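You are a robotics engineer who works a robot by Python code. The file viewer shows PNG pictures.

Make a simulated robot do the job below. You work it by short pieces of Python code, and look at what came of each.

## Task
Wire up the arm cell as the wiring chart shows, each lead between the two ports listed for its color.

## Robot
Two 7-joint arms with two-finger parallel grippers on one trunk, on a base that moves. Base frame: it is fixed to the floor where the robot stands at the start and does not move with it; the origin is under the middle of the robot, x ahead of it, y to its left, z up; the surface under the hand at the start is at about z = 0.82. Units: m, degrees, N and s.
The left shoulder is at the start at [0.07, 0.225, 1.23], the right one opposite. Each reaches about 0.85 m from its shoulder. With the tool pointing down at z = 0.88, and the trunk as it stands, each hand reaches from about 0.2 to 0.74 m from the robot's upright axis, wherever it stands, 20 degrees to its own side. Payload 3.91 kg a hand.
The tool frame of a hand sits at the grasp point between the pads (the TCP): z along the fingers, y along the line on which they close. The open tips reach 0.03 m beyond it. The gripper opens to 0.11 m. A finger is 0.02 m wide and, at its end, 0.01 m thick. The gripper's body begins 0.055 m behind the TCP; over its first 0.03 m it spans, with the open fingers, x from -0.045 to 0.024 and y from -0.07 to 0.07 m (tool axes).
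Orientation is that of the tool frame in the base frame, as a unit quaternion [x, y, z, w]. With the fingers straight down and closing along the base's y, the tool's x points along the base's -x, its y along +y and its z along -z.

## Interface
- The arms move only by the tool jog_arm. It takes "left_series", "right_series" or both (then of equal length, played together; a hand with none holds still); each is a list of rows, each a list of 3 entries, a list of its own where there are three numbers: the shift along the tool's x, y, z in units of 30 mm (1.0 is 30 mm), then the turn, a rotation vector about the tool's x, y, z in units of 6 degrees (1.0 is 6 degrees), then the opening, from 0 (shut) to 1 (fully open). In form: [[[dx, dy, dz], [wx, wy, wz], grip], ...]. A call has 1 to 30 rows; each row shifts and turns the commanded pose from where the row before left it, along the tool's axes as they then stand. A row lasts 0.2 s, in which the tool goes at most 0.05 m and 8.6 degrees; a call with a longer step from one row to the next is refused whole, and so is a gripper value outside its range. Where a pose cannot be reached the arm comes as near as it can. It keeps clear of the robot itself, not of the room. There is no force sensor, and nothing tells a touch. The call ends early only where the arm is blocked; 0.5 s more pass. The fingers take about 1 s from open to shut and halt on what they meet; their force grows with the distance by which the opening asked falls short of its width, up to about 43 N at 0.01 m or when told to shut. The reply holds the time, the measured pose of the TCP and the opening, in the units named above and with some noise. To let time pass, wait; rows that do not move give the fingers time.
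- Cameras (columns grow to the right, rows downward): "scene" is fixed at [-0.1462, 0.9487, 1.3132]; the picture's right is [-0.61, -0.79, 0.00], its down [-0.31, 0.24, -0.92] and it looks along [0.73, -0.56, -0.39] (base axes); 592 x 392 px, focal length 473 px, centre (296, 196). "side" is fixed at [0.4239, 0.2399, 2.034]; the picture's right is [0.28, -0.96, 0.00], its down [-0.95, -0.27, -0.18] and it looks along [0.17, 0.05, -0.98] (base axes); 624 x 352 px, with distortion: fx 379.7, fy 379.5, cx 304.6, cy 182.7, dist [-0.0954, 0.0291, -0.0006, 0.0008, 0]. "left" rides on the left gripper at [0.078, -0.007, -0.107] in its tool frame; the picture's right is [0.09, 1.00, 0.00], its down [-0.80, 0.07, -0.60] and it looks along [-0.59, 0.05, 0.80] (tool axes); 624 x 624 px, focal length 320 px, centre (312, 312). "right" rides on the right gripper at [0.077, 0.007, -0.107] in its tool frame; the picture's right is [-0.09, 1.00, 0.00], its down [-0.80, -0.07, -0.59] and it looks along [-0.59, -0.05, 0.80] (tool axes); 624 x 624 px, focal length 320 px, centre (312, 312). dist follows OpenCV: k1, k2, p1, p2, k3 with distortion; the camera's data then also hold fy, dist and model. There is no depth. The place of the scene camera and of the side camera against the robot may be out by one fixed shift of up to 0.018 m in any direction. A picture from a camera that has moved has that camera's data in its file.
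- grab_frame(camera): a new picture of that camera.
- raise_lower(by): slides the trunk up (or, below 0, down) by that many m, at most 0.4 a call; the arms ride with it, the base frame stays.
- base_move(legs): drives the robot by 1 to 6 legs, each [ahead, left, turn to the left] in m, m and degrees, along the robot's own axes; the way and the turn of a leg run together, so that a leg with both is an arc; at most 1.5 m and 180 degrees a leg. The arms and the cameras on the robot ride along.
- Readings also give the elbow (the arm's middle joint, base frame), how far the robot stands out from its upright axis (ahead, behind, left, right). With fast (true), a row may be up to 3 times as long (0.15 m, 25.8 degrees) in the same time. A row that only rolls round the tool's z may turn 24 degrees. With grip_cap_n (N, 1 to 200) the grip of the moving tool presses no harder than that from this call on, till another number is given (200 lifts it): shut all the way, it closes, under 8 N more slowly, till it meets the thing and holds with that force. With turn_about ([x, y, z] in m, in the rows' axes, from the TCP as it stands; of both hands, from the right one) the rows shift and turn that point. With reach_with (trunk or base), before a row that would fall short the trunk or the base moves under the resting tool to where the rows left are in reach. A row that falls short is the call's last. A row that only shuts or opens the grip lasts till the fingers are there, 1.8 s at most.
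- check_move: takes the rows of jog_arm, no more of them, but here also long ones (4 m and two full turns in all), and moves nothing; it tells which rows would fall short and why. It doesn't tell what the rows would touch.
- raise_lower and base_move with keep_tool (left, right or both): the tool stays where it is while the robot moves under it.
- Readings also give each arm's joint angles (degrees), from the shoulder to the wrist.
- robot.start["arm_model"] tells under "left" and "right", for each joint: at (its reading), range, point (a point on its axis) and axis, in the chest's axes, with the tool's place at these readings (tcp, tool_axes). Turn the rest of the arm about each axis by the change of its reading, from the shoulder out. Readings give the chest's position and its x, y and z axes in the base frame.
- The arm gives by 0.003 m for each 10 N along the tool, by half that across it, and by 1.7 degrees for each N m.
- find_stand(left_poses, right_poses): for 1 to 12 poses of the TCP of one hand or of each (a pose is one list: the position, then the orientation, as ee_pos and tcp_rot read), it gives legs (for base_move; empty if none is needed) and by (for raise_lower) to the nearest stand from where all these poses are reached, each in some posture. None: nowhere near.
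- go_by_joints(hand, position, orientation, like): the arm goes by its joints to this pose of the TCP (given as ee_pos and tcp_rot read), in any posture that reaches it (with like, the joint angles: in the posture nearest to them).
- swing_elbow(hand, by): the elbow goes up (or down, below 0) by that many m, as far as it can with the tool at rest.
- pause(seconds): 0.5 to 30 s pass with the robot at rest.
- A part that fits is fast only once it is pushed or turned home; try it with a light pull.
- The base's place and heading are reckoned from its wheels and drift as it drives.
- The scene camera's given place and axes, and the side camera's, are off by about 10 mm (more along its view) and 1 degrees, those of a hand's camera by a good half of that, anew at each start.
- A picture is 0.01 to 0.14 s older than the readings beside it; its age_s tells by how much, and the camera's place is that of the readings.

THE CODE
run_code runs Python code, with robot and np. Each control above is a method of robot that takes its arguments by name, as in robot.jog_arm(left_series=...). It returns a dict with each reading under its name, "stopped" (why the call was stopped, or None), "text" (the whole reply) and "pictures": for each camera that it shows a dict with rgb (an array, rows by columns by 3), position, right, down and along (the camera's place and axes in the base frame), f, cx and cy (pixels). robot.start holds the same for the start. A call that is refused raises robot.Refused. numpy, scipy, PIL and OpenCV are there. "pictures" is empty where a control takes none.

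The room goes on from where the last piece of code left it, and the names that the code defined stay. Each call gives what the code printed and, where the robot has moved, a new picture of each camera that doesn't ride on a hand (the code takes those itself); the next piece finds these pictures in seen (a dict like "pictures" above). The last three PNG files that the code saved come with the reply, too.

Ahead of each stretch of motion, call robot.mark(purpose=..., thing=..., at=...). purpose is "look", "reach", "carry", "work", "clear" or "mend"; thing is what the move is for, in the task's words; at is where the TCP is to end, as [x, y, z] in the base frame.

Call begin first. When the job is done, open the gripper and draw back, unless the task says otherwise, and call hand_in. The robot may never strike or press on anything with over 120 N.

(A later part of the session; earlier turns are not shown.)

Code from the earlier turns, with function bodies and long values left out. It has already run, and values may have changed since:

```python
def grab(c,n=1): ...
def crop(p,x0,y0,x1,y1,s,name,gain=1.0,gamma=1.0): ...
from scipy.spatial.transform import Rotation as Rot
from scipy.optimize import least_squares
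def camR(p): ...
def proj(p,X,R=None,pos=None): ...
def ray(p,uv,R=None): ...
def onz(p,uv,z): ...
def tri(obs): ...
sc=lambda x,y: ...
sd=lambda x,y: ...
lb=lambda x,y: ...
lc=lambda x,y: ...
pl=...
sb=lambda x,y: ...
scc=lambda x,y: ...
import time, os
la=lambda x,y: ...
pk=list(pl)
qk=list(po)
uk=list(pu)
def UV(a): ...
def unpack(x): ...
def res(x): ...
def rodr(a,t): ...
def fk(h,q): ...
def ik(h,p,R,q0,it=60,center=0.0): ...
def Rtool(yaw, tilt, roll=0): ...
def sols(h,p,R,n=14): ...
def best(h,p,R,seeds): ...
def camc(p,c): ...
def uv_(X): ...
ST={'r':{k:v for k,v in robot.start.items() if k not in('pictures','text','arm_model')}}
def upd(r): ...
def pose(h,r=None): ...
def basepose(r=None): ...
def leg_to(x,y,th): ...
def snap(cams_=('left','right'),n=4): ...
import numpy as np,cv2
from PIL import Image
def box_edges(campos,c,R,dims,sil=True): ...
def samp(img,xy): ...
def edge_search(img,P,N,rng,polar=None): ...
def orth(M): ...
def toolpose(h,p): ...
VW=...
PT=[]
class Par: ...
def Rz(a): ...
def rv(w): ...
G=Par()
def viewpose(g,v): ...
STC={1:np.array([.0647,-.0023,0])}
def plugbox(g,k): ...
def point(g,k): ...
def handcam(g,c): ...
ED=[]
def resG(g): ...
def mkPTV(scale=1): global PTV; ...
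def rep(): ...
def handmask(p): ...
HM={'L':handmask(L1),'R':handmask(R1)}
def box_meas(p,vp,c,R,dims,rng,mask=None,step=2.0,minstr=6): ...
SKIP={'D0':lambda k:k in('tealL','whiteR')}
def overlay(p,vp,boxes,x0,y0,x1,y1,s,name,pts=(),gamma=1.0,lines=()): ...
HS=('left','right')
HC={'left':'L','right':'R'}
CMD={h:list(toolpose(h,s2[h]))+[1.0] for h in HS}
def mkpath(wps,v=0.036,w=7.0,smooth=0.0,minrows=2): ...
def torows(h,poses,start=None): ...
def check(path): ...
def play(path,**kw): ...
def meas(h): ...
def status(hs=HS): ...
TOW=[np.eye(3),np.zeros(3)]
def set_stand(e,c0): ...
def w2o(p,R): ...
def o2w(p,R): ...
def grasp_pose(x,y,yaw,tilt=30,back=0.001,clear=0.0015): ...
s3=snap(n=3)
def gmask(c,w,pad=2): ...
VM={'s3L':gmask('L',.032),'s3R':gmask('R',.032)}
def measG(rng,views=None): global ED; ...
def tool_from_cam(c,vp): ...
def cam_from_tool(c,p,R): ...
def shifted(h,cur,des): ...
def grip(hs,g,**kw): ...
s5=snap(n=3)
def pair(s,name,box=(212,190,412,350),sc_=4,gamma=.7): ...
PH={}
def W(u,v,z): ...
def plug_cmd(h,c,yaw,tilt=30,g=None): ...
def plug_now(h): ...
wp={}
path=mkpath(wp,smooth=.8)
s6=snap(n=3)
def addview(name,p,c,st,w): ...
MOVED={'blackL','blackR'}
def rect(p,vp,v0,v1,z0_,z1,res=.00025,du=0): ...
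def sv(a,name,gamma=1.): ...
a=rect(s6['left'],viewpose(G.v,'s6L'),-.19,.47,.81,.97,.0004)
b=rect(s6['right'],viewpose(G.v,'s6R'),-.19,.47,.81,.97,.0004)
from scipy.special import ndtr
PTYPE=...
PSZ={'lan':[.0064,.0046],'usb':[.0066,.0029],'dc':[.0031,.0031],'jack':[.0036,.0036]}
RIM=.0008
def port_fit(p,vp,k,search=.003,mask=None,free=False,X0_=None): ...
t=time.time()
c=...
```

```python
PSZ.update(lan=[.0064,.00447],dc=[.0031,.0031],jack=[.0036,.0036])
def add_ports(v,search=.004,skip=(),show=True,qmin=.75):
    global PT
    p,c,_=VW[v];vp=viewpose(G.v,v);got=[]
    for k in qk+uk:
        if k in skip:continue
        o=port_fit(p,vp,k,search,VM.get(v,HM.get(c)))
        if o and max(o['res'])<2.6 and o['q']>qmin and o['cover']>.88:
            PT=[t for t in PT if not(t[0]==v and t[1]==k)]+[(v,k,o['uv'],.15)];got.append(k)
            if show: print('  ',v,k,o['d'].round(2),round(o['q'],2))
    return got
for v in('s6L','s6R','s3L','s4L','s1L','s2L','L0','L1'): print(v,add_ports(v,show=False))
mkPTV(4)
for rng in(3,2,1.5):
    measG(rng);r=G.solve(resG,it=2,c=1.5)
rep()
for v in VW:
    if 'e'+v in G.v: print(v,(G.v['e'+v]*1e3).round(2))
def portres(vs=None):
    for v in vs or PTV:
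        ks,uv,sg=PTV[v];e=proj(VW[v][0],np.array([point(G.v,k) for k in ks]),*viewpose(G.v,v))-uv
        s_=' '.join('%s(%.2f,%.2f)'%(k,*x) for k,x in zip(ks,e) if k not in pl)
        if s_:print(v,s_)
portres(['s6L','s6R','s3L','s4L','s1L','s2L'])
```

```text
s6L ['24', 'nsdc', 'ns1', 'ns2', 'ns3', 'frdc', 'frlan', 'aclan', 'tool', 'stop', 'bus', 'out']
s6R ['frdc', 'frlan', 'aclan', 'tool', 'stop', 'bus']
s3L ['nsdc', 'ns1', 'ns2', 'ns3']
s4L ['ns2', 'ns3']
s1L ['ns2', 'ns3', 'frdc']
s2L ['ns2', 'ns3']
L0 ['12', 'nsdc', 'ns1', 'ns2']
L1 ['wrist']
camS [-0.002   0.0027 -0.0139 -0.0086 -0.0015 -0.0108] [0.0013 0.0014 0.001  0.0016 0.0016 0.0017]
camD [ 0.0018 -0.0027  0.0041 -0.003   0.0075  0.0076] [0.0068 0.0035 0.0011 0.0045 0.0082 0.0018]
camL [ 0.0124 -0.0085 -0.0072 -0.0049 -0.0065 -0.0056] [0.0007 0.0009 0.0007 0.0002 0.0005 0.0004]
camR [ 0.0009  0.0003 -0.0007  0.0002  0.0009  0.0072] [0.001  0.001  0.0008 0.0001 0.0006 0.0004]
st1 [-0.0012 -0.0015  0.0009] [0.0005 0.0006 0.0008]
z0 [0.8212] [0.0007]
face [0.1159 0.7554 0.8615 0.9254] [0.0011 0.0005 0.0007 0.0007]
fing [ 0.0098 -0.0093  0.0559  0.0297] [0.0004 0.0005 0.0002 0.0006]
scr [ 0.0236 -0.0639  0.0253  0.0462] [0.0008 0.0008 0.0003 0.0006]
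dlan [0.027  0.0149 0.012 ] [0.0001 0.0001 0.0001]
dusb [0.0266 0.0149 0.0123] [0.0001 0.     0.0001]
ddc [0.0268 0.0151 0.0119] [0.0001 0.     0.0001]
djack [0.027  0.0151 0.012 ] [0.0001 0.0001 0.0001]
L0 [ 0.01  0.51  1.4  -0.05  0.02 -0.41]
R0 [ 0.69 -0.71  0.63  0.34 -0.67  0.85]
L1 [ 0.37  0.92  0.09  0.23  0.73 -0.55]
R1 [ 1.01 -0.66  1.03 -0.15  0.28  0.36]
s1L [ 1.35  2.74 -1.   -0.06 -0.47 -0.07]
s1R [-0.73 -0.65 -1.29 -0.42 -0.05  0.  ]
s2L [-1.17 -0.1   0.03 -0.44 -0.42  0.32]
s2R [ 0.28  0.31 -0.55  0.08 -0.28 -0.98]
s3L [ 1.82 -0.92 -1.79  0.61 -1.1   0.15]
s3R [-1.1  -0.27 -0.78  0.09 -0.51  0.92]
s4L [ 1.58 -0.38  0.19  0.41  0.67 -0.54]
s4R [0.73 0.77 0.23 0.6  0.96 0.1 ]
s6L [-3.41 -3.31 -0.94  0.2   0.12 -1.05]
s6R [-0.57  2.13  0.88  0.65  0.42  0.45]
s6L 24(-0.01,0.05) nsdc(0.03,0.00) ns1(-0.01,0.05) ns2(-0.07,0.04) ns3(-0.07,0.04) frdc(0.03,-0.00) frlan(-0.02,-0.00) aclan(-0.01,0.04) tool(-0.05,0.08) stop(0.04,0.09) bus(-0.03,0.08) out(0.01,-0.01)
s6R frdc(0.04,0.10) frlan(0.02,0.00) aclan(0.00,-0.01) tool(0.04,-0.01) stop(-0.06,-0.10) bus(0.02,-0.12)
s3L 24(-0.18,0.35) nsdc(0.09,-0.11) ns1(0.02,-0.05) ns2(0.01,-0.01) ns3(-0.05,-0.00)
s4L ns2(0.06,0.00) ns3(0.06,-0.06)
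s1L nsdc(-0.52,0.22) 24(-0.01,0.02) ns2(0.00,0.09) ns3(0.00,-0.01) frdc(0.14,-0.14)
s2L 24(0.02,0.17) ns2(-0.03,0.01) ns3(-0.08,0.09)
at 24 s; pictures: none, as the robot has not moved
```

```python
a0=G.v['face'][0];U,V=UV(a0);set_stand(G.v['st1'],STC[1])
STN=[1]
def drive(u,v):
    b0=basepose();tgt,_=w2o(W(u,v,0),np.eye(3));th=a0-np.arctan2(TOW[0][1,0],TOW[0][0,0])
    leg=leg_to(tgt[0],tgt[1],th)
    if abs(leg[2])<.3: leg=leg_to(tgt[0],tgt[1],b0[2])
    r=upd(robot.base_move(legs=[leg]));b1=basepose()
    if r['stopped']: print('STOPPED',r['text'])
    Q=Rz(b1[2]-b0[2])
    for h in HS:
        CMD[h][0]=Q@(CMD[h][0]-[b0[0],b0[1],0])+[b1[0],b1[1],0];CMD[h][1]=Q@CMD[h][1]
    STN[0]+=1;n=STN[0];c0=np.array([b1[0],b1[1],0]);STC[n]=c0
    e=np.r_[(TOW[0]@c0+TOW[1]-c0)[:2],np.arctan2(TOW[0][1,0],TOW[0][0,0])];G.add('st%d'%n,e,[.01,.01,.015])
    print('leg',np.round(leg,3),'base now',uv_(TOW[0]@c0+TOW[1]),np.degrees(b1[2]+e[2]-a0).round(2))
robot.mark(purpose='carry',thing='black lead',at=W(.6,.735,1.03).tolist())
drive(.06,.61);status()
s7=snap(n=3)
addview('s7L',s7['left'],'L',2,.015);addview('s7R',s7['right'],'R',2,.015)
for v in('s7L','s7R'): SKIP[v]=lambda k,m=frozenset(MOVED):k in m
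def ov2(s,vs,name,box=(0,0,624,420),sc_=1.5,gamma=.8,extra={}):
    bx=[plugbox(G.v,k) for k in pk if k not in MOVED];pp=[point(G.v,k) for k in qk+uk]
    Image.fromarray(np.concatenate([overlay(VW[v][0],viewpose(G.v,v),bx+extra.get(v,[]),*box,sc_,None,pp,gamma) for v in vs],1)).save(name)
ov2(s7,['s7L','s7R'],'a.png')
```

```text
leg [-0.005  0.621  0.   ] base now [0.0541 0.6041 0.    ] 0.11
left err(u,v,z)mm [ 1.04 -0.35 -0.39] rot [ 0.16 -0.08 -0.18] read-cam [0.4 0.8 2.1] w 0.0146 [10.9, 6.5, -18.0, 111.1, -10.3, -90.7, 29.5]
right err(u,v,z)mm [-0.21 -0.42 -0.64] rot [ 0.16  0.11 -0.54] read-cam [ 0.3 -0.1 -0. ] w 0.015 [10.7, 6.1, -17.2, 111.2, -9.6, -90.9, 28.1]
chest [-0.0104, 0.6089, 1.3305] base [-0.0144, 0.6078, 6.7] t 27.9
at 28 s; pictures: scene, side, a.png
```

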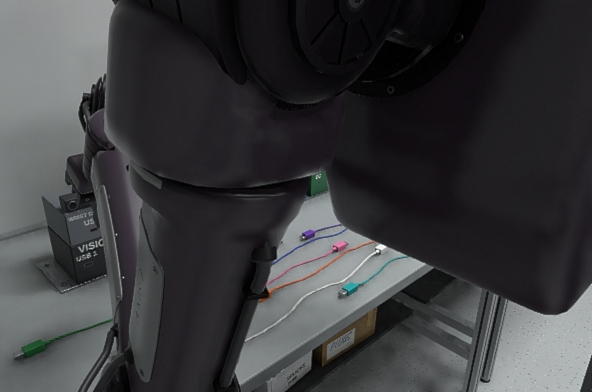

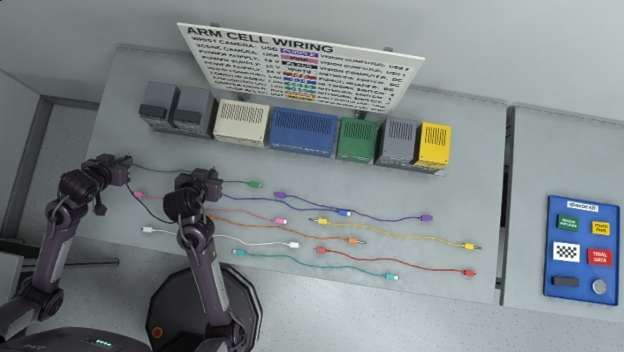

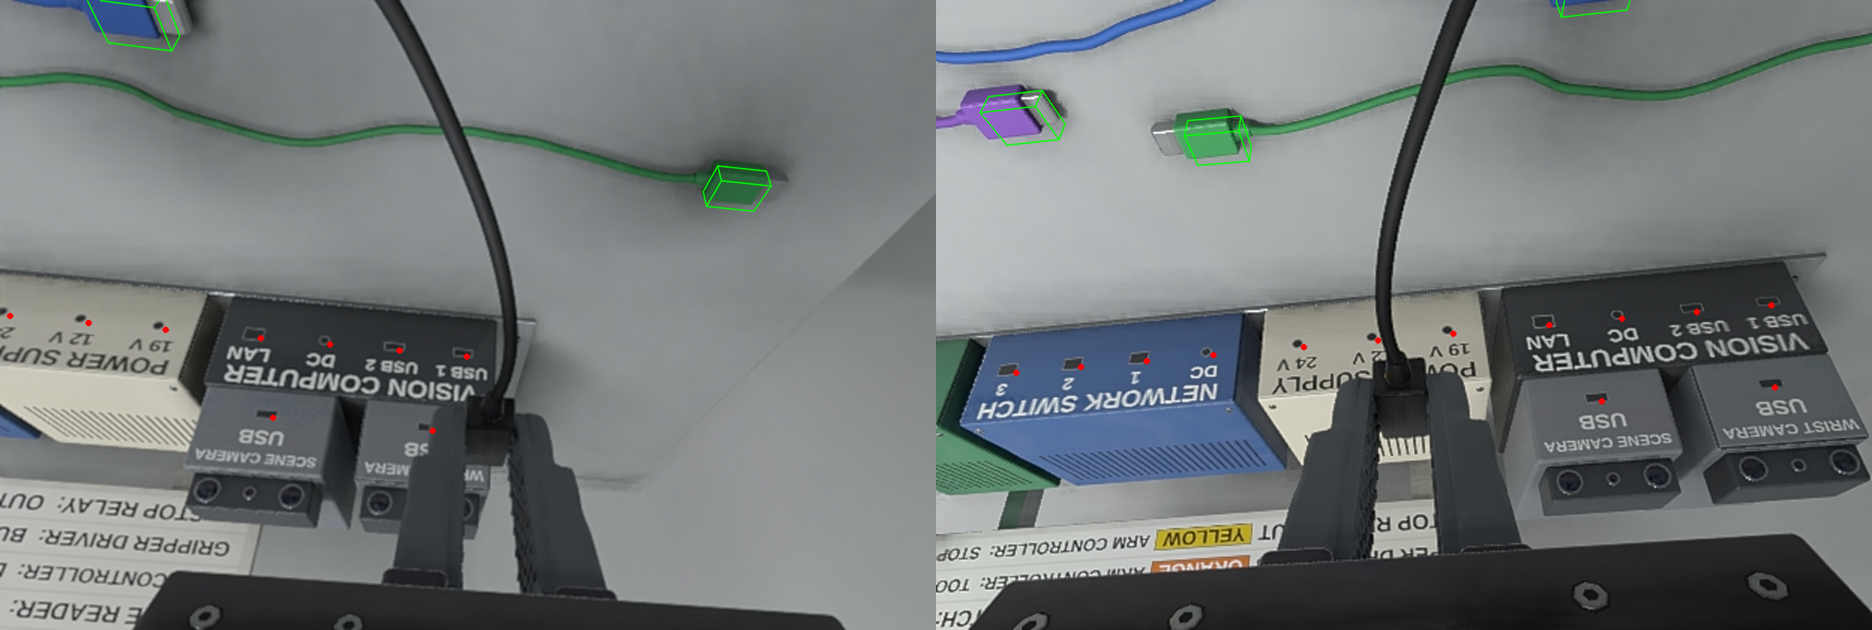

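```python
def res_views(vs):
    def f(g):
        r=[];bx={}
        for v in vs:
            vp=viewpose(g,v)
            if v in PTV:
                ks,uv,sg=PTV[v];r.append(((proj(VW[v][0],np.array([point(g,k) for k in ks]),*vp)-uv)/sg[:,None]).ravel())
            for v2,lst in ED:
                if v2==v:
                    for k,_ in lst[0]:
                        if k not in bx: bx[k]=plugbox(g,k)
                    X=np.concatenate([bx[k][0]+(loc*bx[k][2]/2)@bx[k][1].T for k,loc in lst[0]])
                    r.append(((proj(VW[v][0],X,*vp)-lst[1])*lst[2]).sum(1)/lst[3])
        return np.concatenate(r) if r else np.zeros(0)
    return f
def localize(vs,search=.008,stand=True,skip=()):
    global PT,ED
    st='st%d'%VW[vs[0]][2];ED=[]
    for sr,c in(((search,15),(.0025,3)) if search>.003 else ((search,5),)):
        PT=[t for t in PT if t[0] not in vs]
        got=[add_ports(v,sr,skip,show=False) for v in vs];mkPTV(4)
        G.solve(res_views(vs),keys=([st] if stand else [])+['e'+v for v in vs],it=3,c=c)
    if stand: set_stand(G.v[st],STC[VW[vs[0]][2]]);print(st,G.v[st])
    for v in vs: print(v,(G.v['e'+v]*1e3).round(2))
    portres([v for v in vs if v in PTV])
PSZ['usb']=[.0066,.0029]
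localize(['s7L','s7R'])
for v in('s7L','s7R'):
    for k in('usb1','usb2','scene','wrist'):
        o=port_fit(VW[v][0],viewpose(G.v,v),k,.003,VM[v],free=True)
        if o:print(v,k,o['size'],o['q'],o['d'])
for rng in(3,2,1.5):
    measG(rng);r=G.solve(resG,it=2,c=1.5)
rep();portres(['s7L','s7R']);print(G.v['st2'],G.v['es7L']*1e3,G.v['es7R']*1e3)
print({k:round(float(G.v[k][0]),4) for k in qk+uk})
```

```text
st2 [0.0012 0.0024 0.0009]
s7L [-0.38  0.11 -0.41 -0.3   0.1   0.18]
s7R [ 0.01  0.27  0.88  0.34  0.85 -0.62]
s7L usb1(-0.23,-0.06) usb2(0.27,-0.01) 12(-0.05,0.04) vcdc(-0.04,-0.01) vclan(0.26,-0.04) 19(0.05,0.01) scene(-0.21,0.07)
s7R usb1(-0.24,-0.00) usb2(0.40,-0.07) 24(-0.23,-0.00) nsdc(-0.08,-0.03) ns1(0.03,0.00) ns2(0.04,0.01) ns3(0.01,0.03) vcdc(0.01,-0.03) vclan(0.36,-0.09) 19(0.11,0.01) wrist(-0.03,0.07) scene(-0.14,0.12)
s7L usb1 [6.359  2.6742] 0.9155031728318178 [0.2502 0.0594]
s7L usb2 [6.5132 2.6565] 0.9363012663509501 [-0.287   0.0403]
s7L scene [6.4688 2.6132] 0.9808566235667076 [ 0.1792 -0.0803]
s7L wrist [3.7295 2.5253] 0.9850360707539496 [-2.6374 -0.0599]
s7R usb1 [6.4217 2.6076] 0.8529847308587502 [0.2114 0.0424]
s7R usb2 [6.4493 2.6153] 0.8545935834234112 [-0.3983  0.0335]
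s7R scene [6.5387 2.7634] 0.9403419424794457 [ 0.152  -0.1098]
s7R wrist [6.619  2.8046] 0.9787506356869125 [ 0.066  -0.0685]
camS [-0.0028  0.0024 -0.014  -0.0087 -0.0022 -0.0119] [0.0012 0.0014 0.0009 0.0016 0.0014 0.0014]
camD [ 0.002  -0.003   0.0043 -0.0027  0.0075  0.007 ] [0.0068 0.0034 0.0011 0.0044 0.0082 0.0018]
camL [ 0.0121 -0.0083 -0.0071 -0.005  -0.0066 -0.0055] [0.0006 0.0009 0.0007 0.0002 0.0005 0.0004]
camR [ 0.0007  0.0004 -0.0004  0.0002  0.0008  0.0073] [0.0009 0.0009 0.0007 0.0001 0.0006 0.0004]
st1 [-0.001  -0.0015  0.001 ] [0.0005 0.0006 0.0008]
z0 [0.821] [0.0007]
face [0.1155 0.7556 0.8611 0.925 ] [0.001  0.0005 0.0007 0.0007]
fing [ 0.0098 -0.0093  0.0559  0.0298] [0.0004 0.0005 0.0002 0.0006]
scr [ 0.0235 -0.0637  0.0254  0.0463] [0.0008 0.0008 0.0003 0.0006]
dlan [0.0269 0.015  0.012 ] [0.0001 0.0001 0.0001]
dusb [0.0267 0.0149 0.0123] [0.0001 0.     0.0001]
ddc [0.0268 0.0152 0.0119] [0.0001 0.     0.0001]
djack [0.027  0.0151 0.012 ] [0.0001 0.0001 0.0001]
s7L usb1(-0.04,0.02) usb2(-0.05,0.01) 12(0.01,0.04) vcdc(-0.02,0.03) vclan(-0.01,-0.04) 19(0.02,0.01) scene(0.04,-0.01)
s7R usb1(0.02,-0.03) usb2(0.06,-0.04) 24(-0.10,0.01) nsdc(-0.06,-0.00) ns1(0.01,0.04) ns2(0.02,0.05) ns3(-0.02,0.08) vcdc(0.01,-0.03) vclan(0.01,-0.05) 19(-0.02,0.04) wrist(-0.01,0.02) scene(-0.04,0.07)
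[0.0009 0.0032 0.0006] [-0.6355  0.1007 -0.6832 -0.2158  0.1059  0.221 ] [-1.7677  0.236   0.7997  0.2181  0.3181 -0.4264]
{'usb1': 0.7255, 'usb2': 0.6756, '12': 0.4559, '24': 0.4026, 'nsdc': 0.336, 'ns1': 0.2861, 'ns2': 0.2362, 'ns3': 0.1862, 'frdc': 0.1188, 'frlan': 0.0638, 'vcdc': 0.6256, 'vclan': 0.5757, '19': 0.5092, 'aclan': -0.012, 'tool': -0.0787, 'stop': -0.1453, 'wrist': 0.7056, 'scene': 0.5987, 'bus': -0.0267, 'out': -0.1329}
at 28 s; pictures: none, as the robot has not moved
```

```python
PSZ['usb']=[.0065,.00272]
for k in qk+uk: pass
a0=G.v['face'][0];U,V=UV(a0);set_stand(G.v['st2'],STC[2])
DIM=np.array([.027,.015,.012]);PIN={'dc':.0095,'usb':.009,'lan':.013,'jack':.030}
for h,k,v in(('left','blackL','s4L'),('right','blackR','s4R')):
    p,R=tool_from_cam(HC[h],viewpose(G.v,v));c,Rp,d=plugbox(G.v,k);PH[h]=[(c-p)@R,R.T@Rp];print(PH[h][0])
def inhand(h,p,ph0,dims,show=False):
    """refit the held plug in the tool frame"""
    c=HC[h];hc=handcam(G.v,c);Q=Par();Q.add('t',np.zeros(3),[.0008,.0012,.0008]);Q.add('r',np.zeros(3),[.002,.012,.004])
    ray_=ph0[0]-hc[1];ray_/=np.linalg.norm(ray_)
    Rn=Rtool(0,0).T;  pit=ph0[1]
    # held: the side faces lie on the pads
    ax=pit[:,0].copy();ax[1]=0;ax/=np.linalg.norm(ax);R0_=np.stack([ax,[0,1,0],np.cross(ax,[0,1,0])],1);c0=ph0[0]*[1,0,1]
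    bx=lambda g:(c0+g['t'],R0_@rv(g['r']),dims)
    m=gmask(c,.0162,0)
    for rng in(3,2,1.5):
        o=box_meas(p,hc,*bx(Q.v),rng,m,step=1.0,minstr=4)
        def f(g):
            cc_,R,d=bx(g);return np.r_[((proj(p,cc_+(o[0]*d/2)@R.T,*hc)-o[1])*o[2]).sum(1)/.4,g['t']@ray_/.00015]
        r=Q.solve(f,it=2,c=1.5)
    if show: print(h,'in hand',(bx(Q.v)[0]*1e3).round(2),'shift',(Q.v['t']*1e3).round(2),np.degrees(Q.v['r']).round(2),'n',len(r),'med',np.median(np.abs(r)).round(2))
    return list(bx(Q.v)[:2])
def ovh(h,p,ph,dims,sc_=6):
    hc=handcam(G.v,HC[h]);x,y=np.round(proj(p,ph[0],*hc)).astype(int)
    return overlay(p,hc,[(ph[0],ph[1],dims)],x-35,y-40,x+35,y+40,sc_,None,gamma=.6)
ims=[]
for s_ in(s5,s7):
    for h in HS:
        ph=inhand(h,s_[h],PH[h],G.v['ddc'],True);ims.append(ovh(h,s_[h],ph,G.v['ddc']))
Image.fromarray(np.concatenate(ims,1)).save('a.png')
```

```text
[0.0007 0.0005 0.0312]
[-0.0001  0.0009  0.0317]
left in hand [ 0.79 -0.43 31.33] shift [ 0.11 -0.43  0.16] [-0.    0.59 -0.06] n 61 med 0.31
right in hand [ 0.31 -0.03 31.89] shift [ 0.41 -0.03  0.19] [ 0.02 -0.47 -0.34] n 101 med 0.45
left in hand [ 0.87 -0.42 31.35] shift [ 0.19 -0.42  0.18] [-0.02  0.15 -0.01] n 63 med 0.42
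right in hand [ 1.01  0.08 30.9 ] shift [ 1.12  0.08 -0.8 ] [ 0.04 -0.17 -0.54] n 93 med 0.49
at 28 s; pictures: a.png
```

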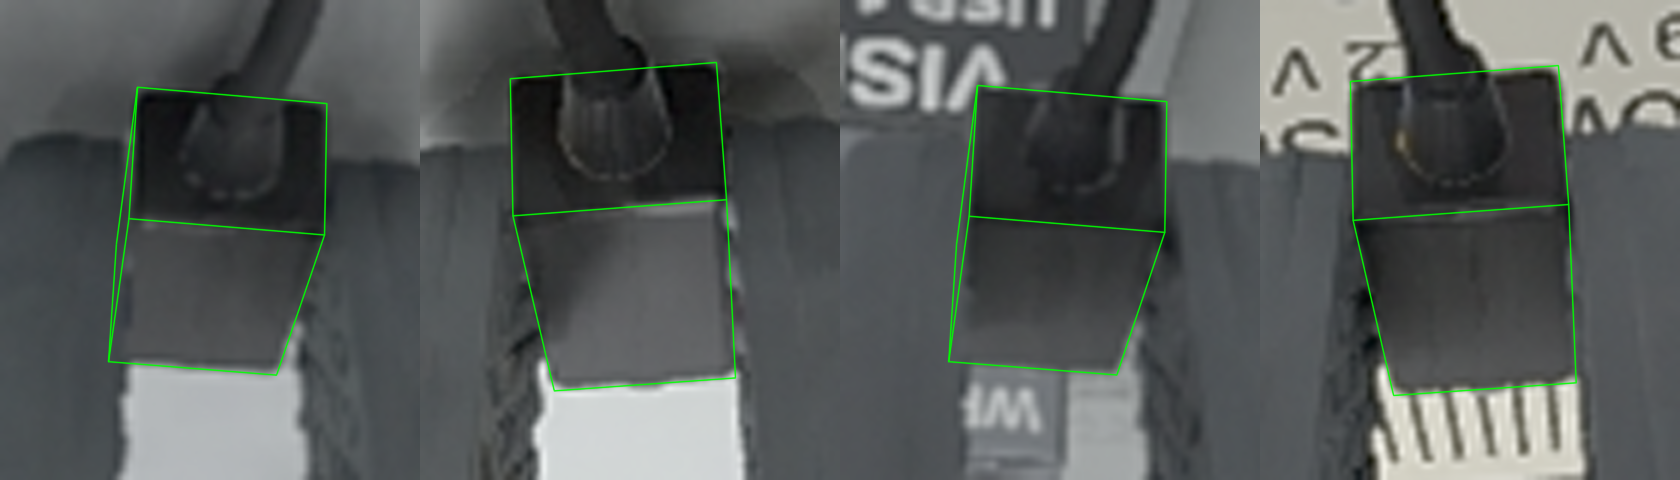

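```python
def inhand(h,p,ph0,dims,show=False):
    c=HC[h];hc=handcam(G.v,c);Q=Par();Q.add('t',np.zeros(2),[.0008,.0012]);Q.add('r',np.zeros(3),[.001,.004,.002])
    ray_=ph0[0]-hc[1];ray_/=np.linalg.norm(ray_);e2=np.cross([0,1,0],ray_);e2/=np.linalg.norm(e2)
    ax=ph0[1][:,0].copy();ax[1]=0;ax/=np.linalg.norm(ax);R0_=np.stack([ax,[0,1,0],np.cross(ax,[0,1,0])],1);c0=ph0[0]*[1,0,1]
    bx=lambda g:(c0+g['t'][0]*e2+[0,g['t'][1],0],R0_@rv(g['r']),dims)
    m=gmask(c,.0162,0)
    for rng in(3,2,1.5):
        o=box_meas(p,hc,*bx(Q.v),rng,m,step=1.0,minstr=4)
        def f(g):
            cc_,R,d=bx(g);return ((proj(p,cc_+(o[0]*d/2)@R.T,*hc)-o[1])*o[2]).sum(1)/.4
        r=Q.solve(f,it=2,c=1.5)
    if show: print(h,'in hand',(bx(Q.v)[0]*1e3).round(2),'shift',(Q.v['t']*1e3).round(2),np.degrees(Q.v['r']).round(2),'n',len(r),'med',np.median(np.abs(r)).round(2))
    return list(bx(Q.v)[:2])
PH0={h:[PH[h][0].copy(),PH[h][1].copy()] for h in HS}
for s_ in(s5,s6,s7):
    for h in HS: PH[h]=inhand(h,s_[h],PH0[h],G.v['ddc'],True)
def port_tool(h,k,gap,typ=None,dz=0,dv=0):
    """world tool pose with the held plug on the port's axis, its body's front face `gap` from the device"""
    c=point(G.v,k)-U*(DIM[0]/2+gap)+V*dv+[0,0,dz];R=Rz(a0)@PH[h][1].T;return c-R@PH[h][0],R
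wp={'left':[w2o(*port_tool('left','vcdc',.045,dz=.075,dv=.02)),w2o(*port_tool('left','vcdc',.024))],
    'right':[plug_cmd('right',W(.665,.45,.96),a0),plug_cmd('right',W(.68,.435,.905),a0)]}
path=mkpath(wp,v=.03,smooth=.8);print(len(path['left']),check(path))
robot.mark(purpose='carry',thing='black lead',at=w2o(*port_tool('left','vcdc',0))[0].tolist())
play(path);status()
NV=[10]
def look(hs=HS,w=None,n=3,search=.003,stand=False,skip=()):
    NV[0]+=1;s=snap(hs,n);vs=[]
    for h in hs:
        v='v%d%s'%(NV[0],HC[h]);addview(v,s[h],HC[h],STN[0],ST['r'][h+'_width']);SKIP[v]=lambda k,m=frozenset(MOVED):k in m;vs.append(v)
    localize(vs,search,stand,skip);return dict(zip(hs,vs))
def plug_err(h,v,k):
    p,R=tool_from_cam(HC[h],viewpose(G.v,v));Rp=R@PH[h][1];c=p+R@PH[h][0];X=point(G.v,k)
    f=uv_(c+Rp[:,0]*DIM[0]/2-X)*1e3;t=uv_(c+Rp[:,0]*(DIM[0]/2+PIN[PTYPE[k]])-X)*1e3
    print(h,k,'front(u,v,z)',f.round(2),'tip',t.round(2),'rpy',Rot.from_matrix(Rz(-a0)@Rp).as_euler('xyz',degrees=True).round(2));return f
vs=look();plug_err('left',vs['left'],'vcdc')
hb=lambda h,v:[(lambda p,R:(p+R@PH[h][0],R@PH[h][1],DIM))(*tool_from_cam(HC[h],viewpose(G.v,v)))]
ov2(None,list(vs.values()),'a.png',extra={vs['left']:hb('left',vs['left']),vs['right']:hb('left',vs['left'])})
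```

```text
left in hand [ 0.85 -0.44 31.27] shift [ 0.19 -0.44] [ 0.    0.3  -0.02] n 61 med 0.42
right in hand [ 0.29 -0.   31.91] shift [ 0.44 -0.  ] [ 0.01 -0.25 -0.13] n 102 med 0.52
left in hand [ 0.92 -0.36 31.32] shift [ 0.28 -0.36] [-0.01 -0.05  0.07] n 61 med 0.38
right in hand [ 0.32 -0.   31.93] shift [ 0.48 -0.  ] [ 0.02 -0.04 -0.24] n 102 med 0.72
left in hand [ 0.91 -0.43 31.31] shift [ 0.26 -0.43] [-0.01  0.08  0.  ] n 62 med 0.43
right in hand [ 0.41  0.02 31.98] shift [0.58 0.02] [ 0.02 -0.38 -0.22] n 96 med 0.91
10 every row is in reach
left err(u,v,z)mm [ 2.69 -0.12 -1.7 ] rot [ 0.25 -0.15 -0.16] read-cam [0.7 0.2 0.4] w 0.0146 [32.5, -1.3, -37.6, 60.3, -0.7, -63.0, 37.9]
right err(u,v,z)mm [-0.   -0.79  1.02] rot [ 0.22  0.08 -0.66] read-cam [0.1 1.7 0.4] w 0.015 [14.2, 7.0, -12.0, 89.5, -9.9, -72.2, 23.6]
chest [-0.0105, 0.6094, 1.3301] base [-0.0145, 0.608, 6.7] t 30.3
v11L [ 0.28  0.1  -0.51  0.48 -0.27 -1.37]
v11R [ 0.76  0.35 -1.2   1.57 -0.5  -0.71]
v11L usb1(0.03,0.00) 12(-0.03,0.03) vclan(0.01,-0.04) 19(0.00,-0.00)
v11R nsdc(0.00,0.03) ns1(0.01,0.01) ns2(-0.05,0.02) vcdc(-0.02,0.05) vclan(0.11,-0.05) 19(0.09,0.01) scene(-0.08,-0.06)
left vcdc front(u,v,z) [-22.66   0.32  -1.39] tip [-13.16   0.3   -1.37] rpy [ 0.22 -0.13 -0.15]
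at 30 s; pictures: scene, side, a.png
```

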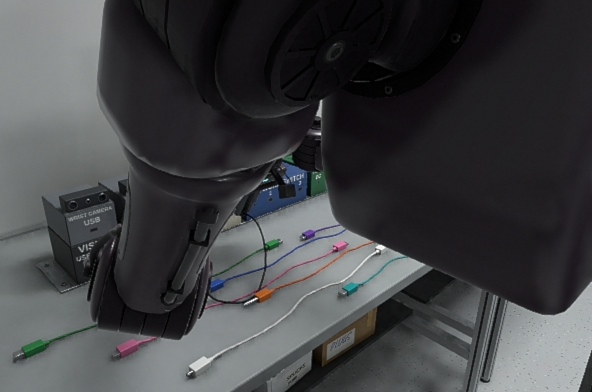

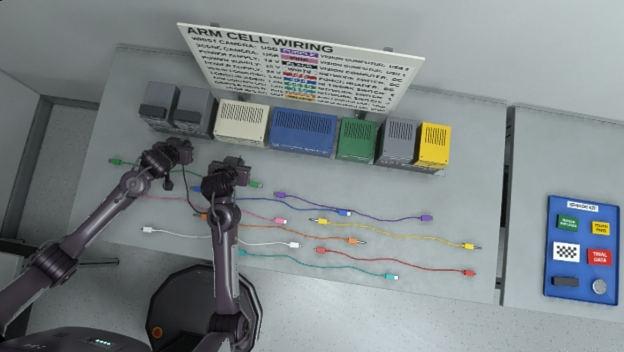

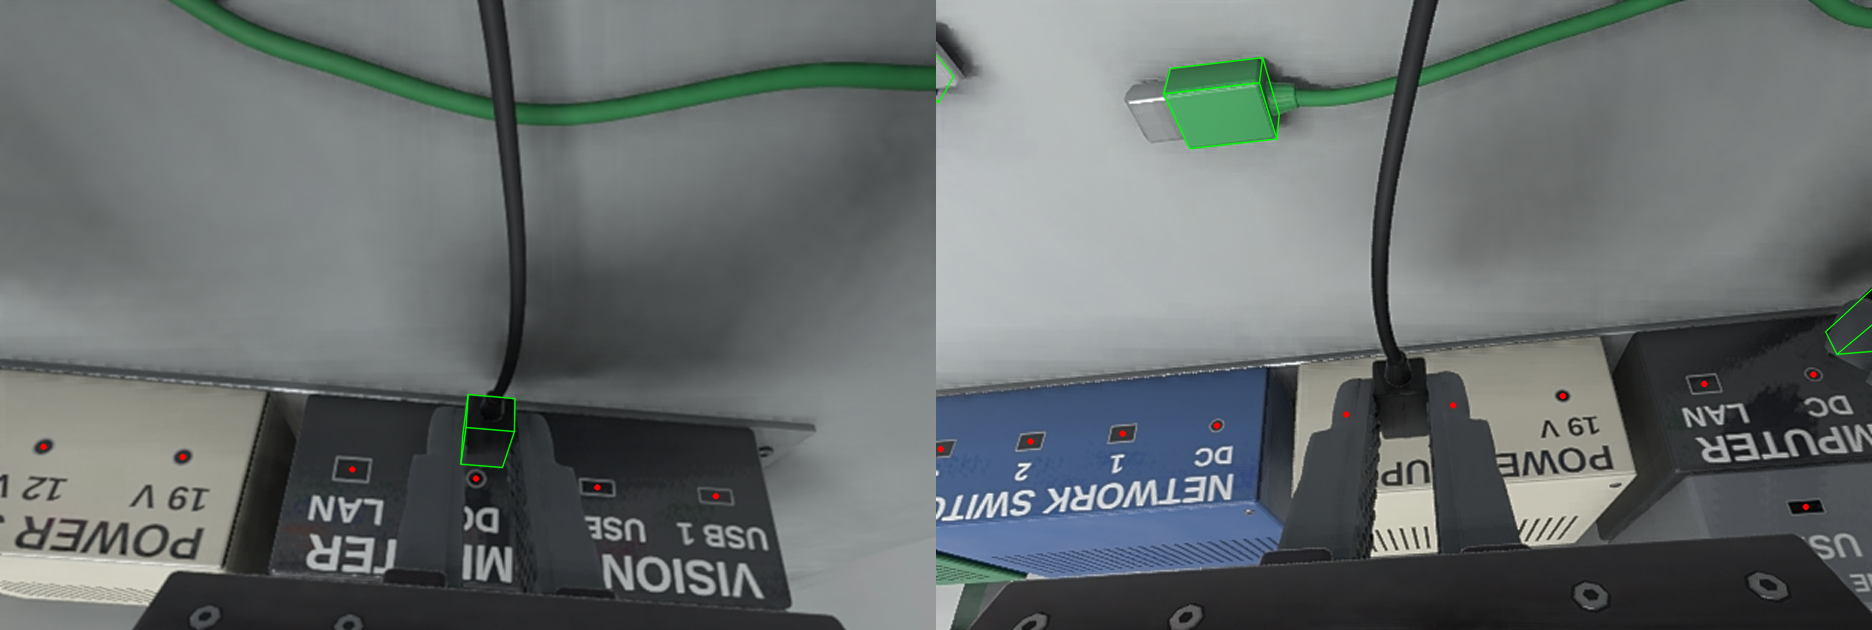

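```python
def tiplen(v,k,uv,dz=0):
    vp=viewpose(G.v,v);c,R,d=plugbox(G.v,k);dd=ray(VW[v][0],np.array(uv,float),vp[0]);X=vp[1]+dd*(c[2]+dz-vp[1][2])/dd[2];return ((X-c)@R-[.0135,0,0])*1e3
print(tiplen('s2R','blackR',(314.9,190.9)),tiplen('s1R','blackR',(457.5,81)),tiplen('s1L','yellowL',(330+365/5,1072/5)),tiplen('s1R','yellowR',(300.5,223)))
print('lan',tiplen('s1L','blueR',(330+143/5,12/5),.004),tiplen('s1L','blueR',(330+248/5,7/5),.004),'usb',tiplen('s2R','purpleR',(60+655/4,258/4),-.002),tiplen('s2R','purpleR',(60+735/4,254/4),-.002))
def align(h,v,k,gap,vel=.008,rot=True,dz=0,dv=0):
    cur=tool_from_cam(HC[h],viewpose(G.v,v));des=port_tool(h,k,gap,dz=dz,dv=dv)
    if not rot: des=(des[0]+des[1]@PH[h][0]-cur[1]@PH[h][0],cur[1])
    return shifted(h,cur,des)
play(mkpath({'left':[align('left',vs['left'],'vcdc',.012)]},v=.008));status(['left'])
vs=look(['left']);plug_err('left',vs['left'],'vcdc')
```

```text
[10.2224  0.0444  0.    ] [ 9.6068 -0.2641  0.    ] [30.9699 -0.2526  0.    ] [30.2349  0.2767  0.    ]
lan [11.5702  5.7504  4.    ] [11.1921 -4.8812  4.    ] usb [ 9.5212 -6.7669 -2.    ] [ 9.6627  4.9181 -2.    ]
left err(u,v,z)mm [ 1.22  1.25 -1.13] rot [ 0.49 -0.24 -0.35] read-cam [0.9 1.3 1.8] w 0.0146 [34.3, -2.4, -36.7, 57.4, -1.2, -62.1, 37.5]
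chest [-0.0104, 0.6093, 1.3301] base [-0.0145, 0.608, 6.7] t 31.9
v12L [-0.13 -0.34 -0.73 -0.38  0.2  -0.34]
v12L usb1(-0.02,0.01) usb2(0.04,0.01) 12(0.00,0.04) vclan(-0.03,-0.06) 19(0.00,0.01)
left vcdc front(u,v,z) [-12.18   0.54   0.74] tip [-2.68  0.51  0.76] rpy [ 0.22 -0.12 -0.2 ]
at 32 s; pictures: scene, side
```

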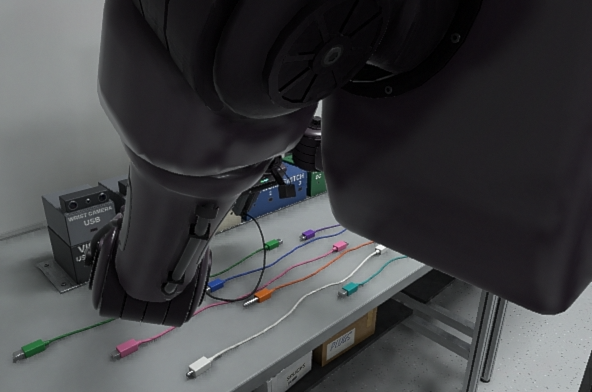

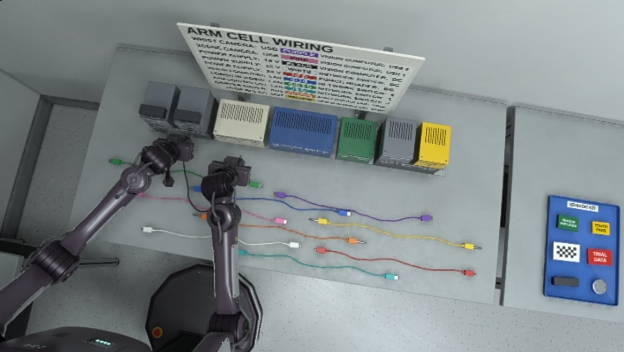

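```python
PIN.update(dc=.0097,lan=.012,usb=.009,jack=.0305)
def rel(h,du=0,dv=0,dz=0,g=None,base=None):
    b=base or CMD[h];return (b[0]+TOW[0].T@W(du,dv,dz)*1e-3,b[1],g)
def seq(h,steps,g=None):
    """one row per step; steps are cumulative (du,dv,dz) in mm from the present command"""
    return {h:[(rel(h,*s)[0],CMD[h][1],CMD[h][2] if g is None else g) for s in steps]}
robot.mark(purpose='work',thing='black lead',at=w2o(*port_tool('left','vcdc',0))[0].tolist())
f=plug_err('left',vs['left'],'vcdc');dv,dz=-f[1]*.8,-f[2]*.8
play(seq('left',[(1,dv,dz),(3,dv,dz),(6,dv,dz),(9,dv,dz),(12,dv,dz),(-f[0]+2.5,dv,dz)]));status(['left'])
vs=look(['left']);plug_err('left',vs['left'],'vcdc')
inhand('left',VW[vs['left']][0],PH0['left'],G.v['ddc'],True)
R_=snap(['right'],3)['right']
Image.fromarray(np.concatenate([overlay(VW[vs['left']][0],None,[],242,230,402,350,5,None,gamma=.55),overlay(R_,None,[],464,170,624,290,5,None,gamma=.55)],1)).save('a.png')
```

```text
left vcdc front(u,v,z) [-12.18   0.54   0.74] tip [-2.48  0.51  0.76] rpy [ 0.22 -0.12 -0.2 ]
left err(u,v,z)mm [-2.77  1.35 -1.05] rot [ 0.13 -0.06 -0.04] read-cam [ 0.3 -0.7 -0.5] w 0.0146 [36.9, -4.1, -35.4, 52.4, -1.8, -60.4, 37.2]
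chest [-0.0116, 0.6082, 1.3301] base [-0.0147, 0.608, 6.7] t 33.4
v13L [-0.3  -0.69  1.1  -0.72  0.34 -0.57]
v13L usb1(-0.00,0.02) usb2(0.02,0.05) vclan(-0.03,-0.05) 19(-0.00,-0.00)
left vcdc front(u,v,z) [-1.68 -0.2   0.41] tip [ 8.02 -0.19  0.4 ] rpy [-0.05  0.05  0.05]
left in hand [ 0.64  0.06 31.15] shift [-0.05  0.06] [-0.01 -0.11  0.05] n 61 med 0.32
at 33 s; pictures: scene, side, a.png
```

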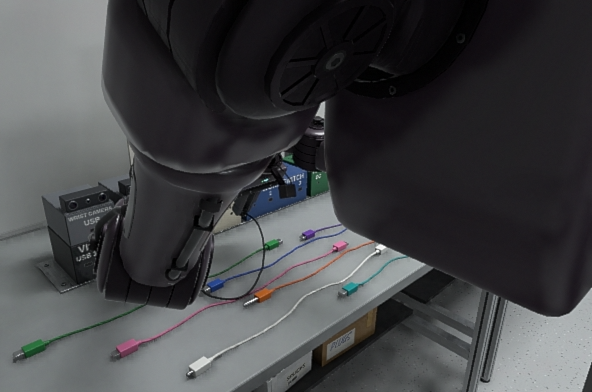

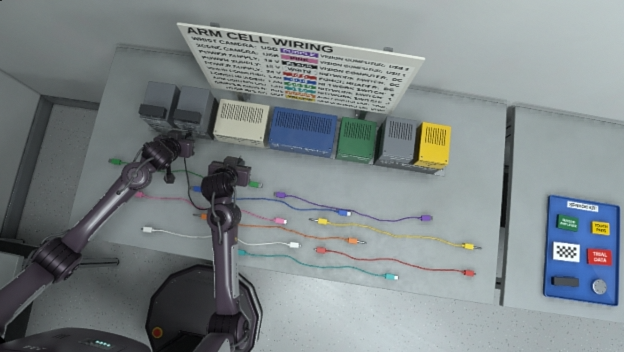

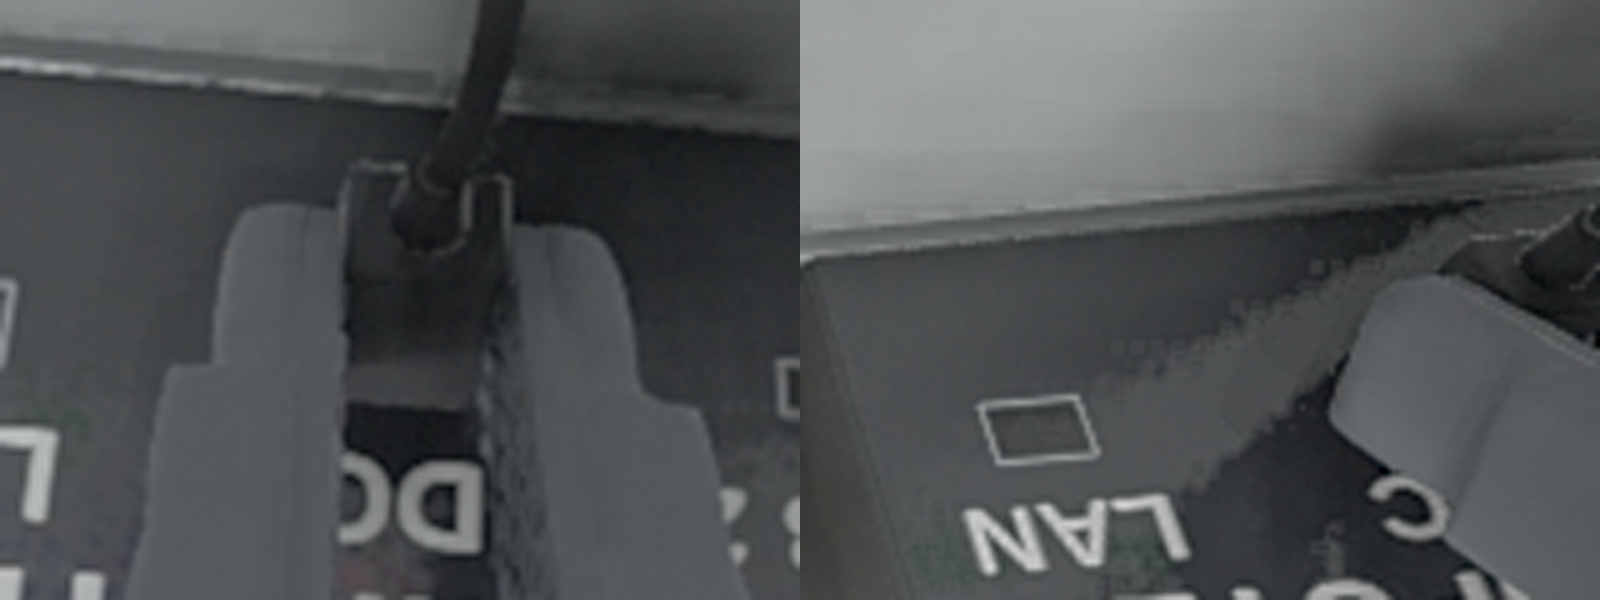

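```python
play(seq('left',[(1,0,0),(2,0,0)]));status(['left'])
vs=look(['left']);plug_err('left',vs['left'],'vcdc')
inhand('left',VW[vs['left']][0],PH0['left'],G.v['ddc'],True)
```

```text
left err(u,v,z)mm [-4.16  0.68  0.01] rot [ 0.19  0.39 -0.09] read-cam [ 1.  -0.1  0.2] w 0.0146 [37.2, -4.3, -35.1, 51.7, -2.1, -60.5, 37.1]
chest [-0.0118, 0.6098, 1.3311] base [-0.0146, 0.608, 6.7] t 34.0
v14L [ 0.08 -0.36  1.99 -0.08 -0.18 -0.33]
v14L usb1(-0.04,-0.02) usb2(0.07,0.17) vclan(-0.04,-0.18) 19(0.01,0.03)
left vcdc front(u,v,z) [-1.37 -0.18  0.59] tip [ 8.33 -0.18  0.51] rpy [ 0.06  0.53 -0.  ]
left in hand [ 0.65  0.07 31.15] shift [-0.04  0.07] [-0.01 -0.1   0.05] n 61 med 0.35
at 34 s; pictures: scene, side
```

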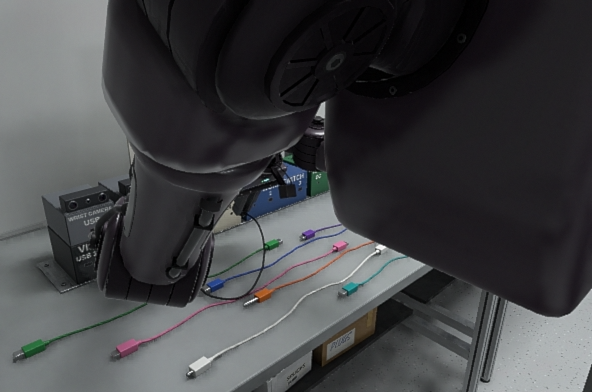

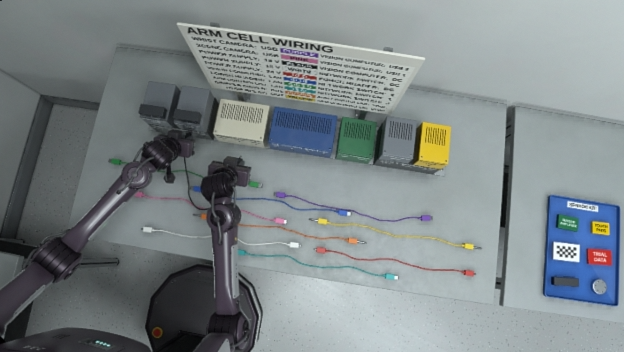

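```python
play(seq('left',[(-3,0,0),(-6,0,0),(-7.5,0,0)]));status(['left'])
vs=look(['left']);plug_err('left',vs['left'],'vcdc')
inhand('left',VW[vs['left']][0],PH0['left'],G.v['ddc'],True)
```

```text
left err(u,v,z)mm [ 2.54  0.74 -2.01] rot [ 0.01 -0.28 -0.2 ] read-cam [-0.2 -0.  -1. ] w 0.0146 [36.0, -3.5, -35.7, 54.1, -1.5, -60.6, 37.2]
chest [-0.0087, 0.609, 1.33] base [-0.0143, 0.608, 6.7] t 34.9
v15L [-0.97  0.32  0.01 -0.17  1.18 -0.59]
v15L usb1(0.02,-0.00) usb2(0.01,0.04) vclan(-0.05,-0.03) 19(0.02,0.03)
left vcdc front(u,v,z) [-1.47 -0.15  0.41] tip [ 8.23 -0.16  0.44] rpy [-0.2  -0.2  -0.03]
left in hand [ 0.66  0.06 31.16] shift [-0.03  0.06] [-0.01 -0.09  0.05] n 61 med 0.36
at 35 s; pictures: scene, side
```

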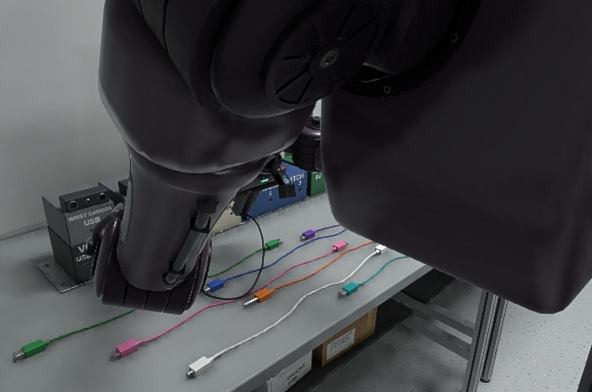

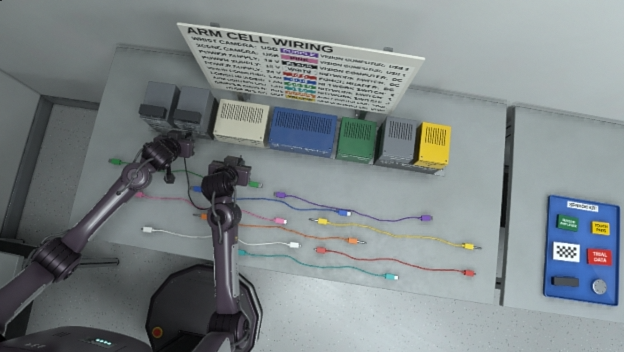

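```python
robot.mark(purpose='clear',thing='black lead',at=W(.66,.72,.95).tolist())
play(seq('left',[(1.5,0,0)],g=.034/.11))
r=grip(['left'],.034/.11)
sA=look(['left'])
c,yaw=plug_now('left')
wp={'left':[plug_cmd('left',W(c[0]-.018,c[1],c[2]+.035),a0),plug_cmd('left',W(.675,.745,.925),a0+np.radians(0))]}
play(mkpath(wp,v=.03,smooth=.5));status()
vs=look()
def seated_box(k,gap=0.0): return (point(G.v,k)-U*(DIM[0]/2+gap),Rz(a0),DIM)
def closeup(v,k,sc_=8,half=(45,35),gamma=.55,boxes=None):
    vp=viewpose(G.v,v);x,y=np.round(proj(VW[v][0],seated_box(k)[0],*vp)).astype(int);x=int(np.clip(x,half[0],624-half[0]));y=int(np.clip(y,half[1],624-half[1]))
    return overlay(VW[v][0],vp,[seated_box(k)] if boxes is None else boxes,x-half[0],y-half[1],x+half[0],y+half[1],sc_,None,gamma=gamma)
Image.fromarray(np.r_[np.concatenate([closeup(v,'vcdc',6) for v in(sA['left'],vs['left'],vs['right'])],1),np.concatenate([closeup(v,'vcdc',6,boxes=[]) for v in(sA['left'],vs['left'],vs['right'])],1)]).save('a.png')
```

```text
v16L [ 0.19  0.92 -1.32  0.64 -0.18 -0.51]
v16L usb1(0.03,-0.03) vclan(-0.01,-0.02) 19(0.00,0.05)
left err(u,v,z)mm [ 1.93  1.48 -0.8 ] rot [ 0.14 -0.22 -0.1 ] read-cam [0.3 0.9 0.2] w 0.0337 [16.8, 7.9, -18.3, 90.7, -11.6, -75.0, 30.8]
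right err(u,v,z)mm [ 0.33 -0.32  0.95] rot [ 0.21  0.12 -0.65] read-cam [1.2 2.4 1.4] w 0.015 [14.3, 6.9, -11.9, 89.3, -10.0, -72.2, 23.6]
chest [-0.01, 0.6102, 1.3304] base [-0.0145, 0.608, 6.7] t 39.3
v17L [-0.65  0.25 -0.56  0.43  0.76  0.36]
v17R [ 0.9   0.56 -1.37  1.45 -0.55 -0.82]
v17L usb2(0.01,0.05) vclan(-0.07,-0.02) 19(-0.00,0.01) scene(0.07,-0.01)
v17R nsdc(-0.02,0.05) ns1(0.02,-0.01) ns2(-0.05,0.01) vclan(0.07,-0.03) 19(0.11,0.03) scene(-0.08,-0.05)
at 39 s; pictures: scene, side, a.png
```

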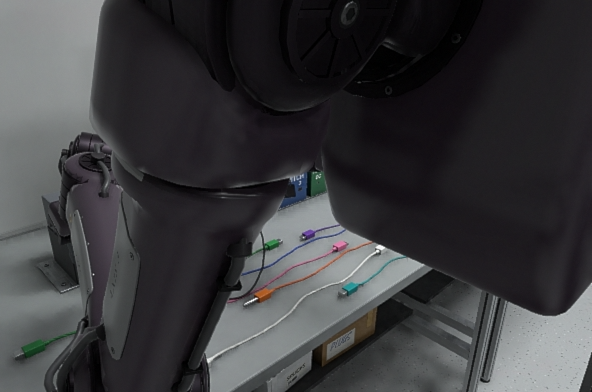

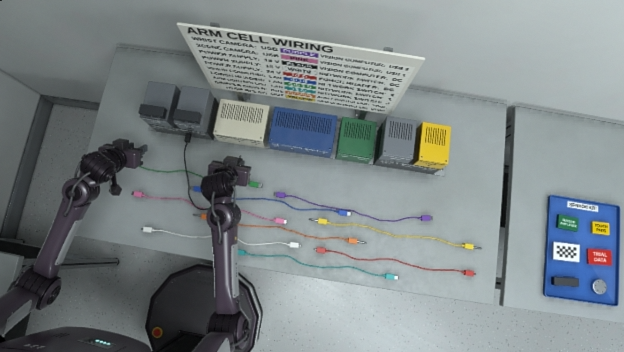

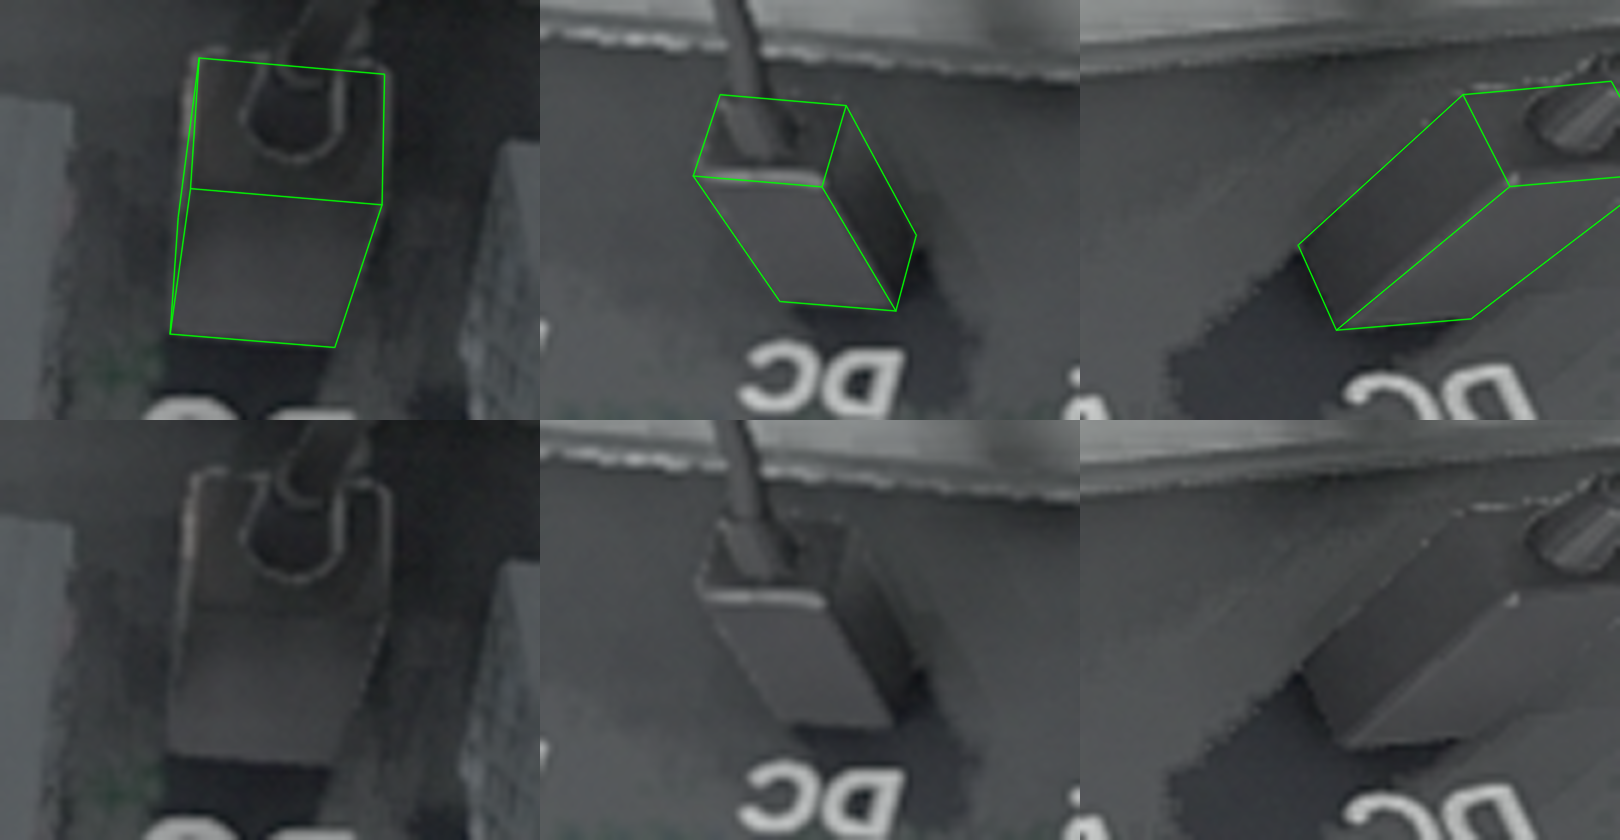

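```python
def approach(h,k,v_now,gap,via=True,other=None,vel=.028):
    cur=tool_from_cam(HC[h],viewpose(G.v,v_now))
    w=[shifted(h,cur,port_tool(h,k,gap+.012,dz=.010)),shifted(h,cur,port_tool(h,k,gap))] if via else [shifted(h,cur,port_tool(h,k,gap))]
    wp={h:w};wp.update(other or {})
    return mkpath(wp,v=vel,smooth=.4)
robot.mark(purpose='carry',thing='black lead',at=w2o(*port_tool('right','19',0))[0].tolist())
PH['right']=inhand('right',VW[vs['right']][0],PH0['right'],G.v['ddc'],True)
play(approach('right','19',vs['right'],.015));status(['right'])
vs=look(['right']);f=plug_err('right',vs['right'],'19')
inhand('right',VW[vs['right']][0],PH0['right'],G.v['ddc'],True)
ov2(None,list(vs.values()),'a.png',box=(0,100,624,400),sc_=2,extra={vs['right']:hb('right',vs['right'])})
```

```text
right in hand [ 0.39  0.21 31.97] shift [0.57 0.21] [-0.   -0.35 -0.08] n 92 med 0.78
right err(u,v,z)mm [0.9  0.35 0.14] rot [ 0.28 -0.25 -0.68] read-cam [-0.7  0.3 -0.6] w 0.015 [26.5, 2.6, -24.0, 67.3, -2.2, -63.1, 26.2]
chest [-0.0098, 0.6106, 1.3304] base [-0.0145, 0.608, 6.7] t 41.0
v18R [-0.11 -0.85  0.06  0.45  0.1  -1.25]
v18R 12(0.12,-0.14) 24(-0.10,0.04) nsdc(-0.01,0.04) vclan(0.00,0.05)
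right 19 front(u,v,z) [-14.41  -0.55   0.23] tip [-4.72 -0.57  0.3 ] rpy [ 0.12 -0.42 -0.14]
right in hand [ 0.31  0.24 31.93] shift [0.47 0.24] [-0.01 -0.1  -0.01] n 92 med 0.94
at 41 s; pictures: scene, side, a.png
```

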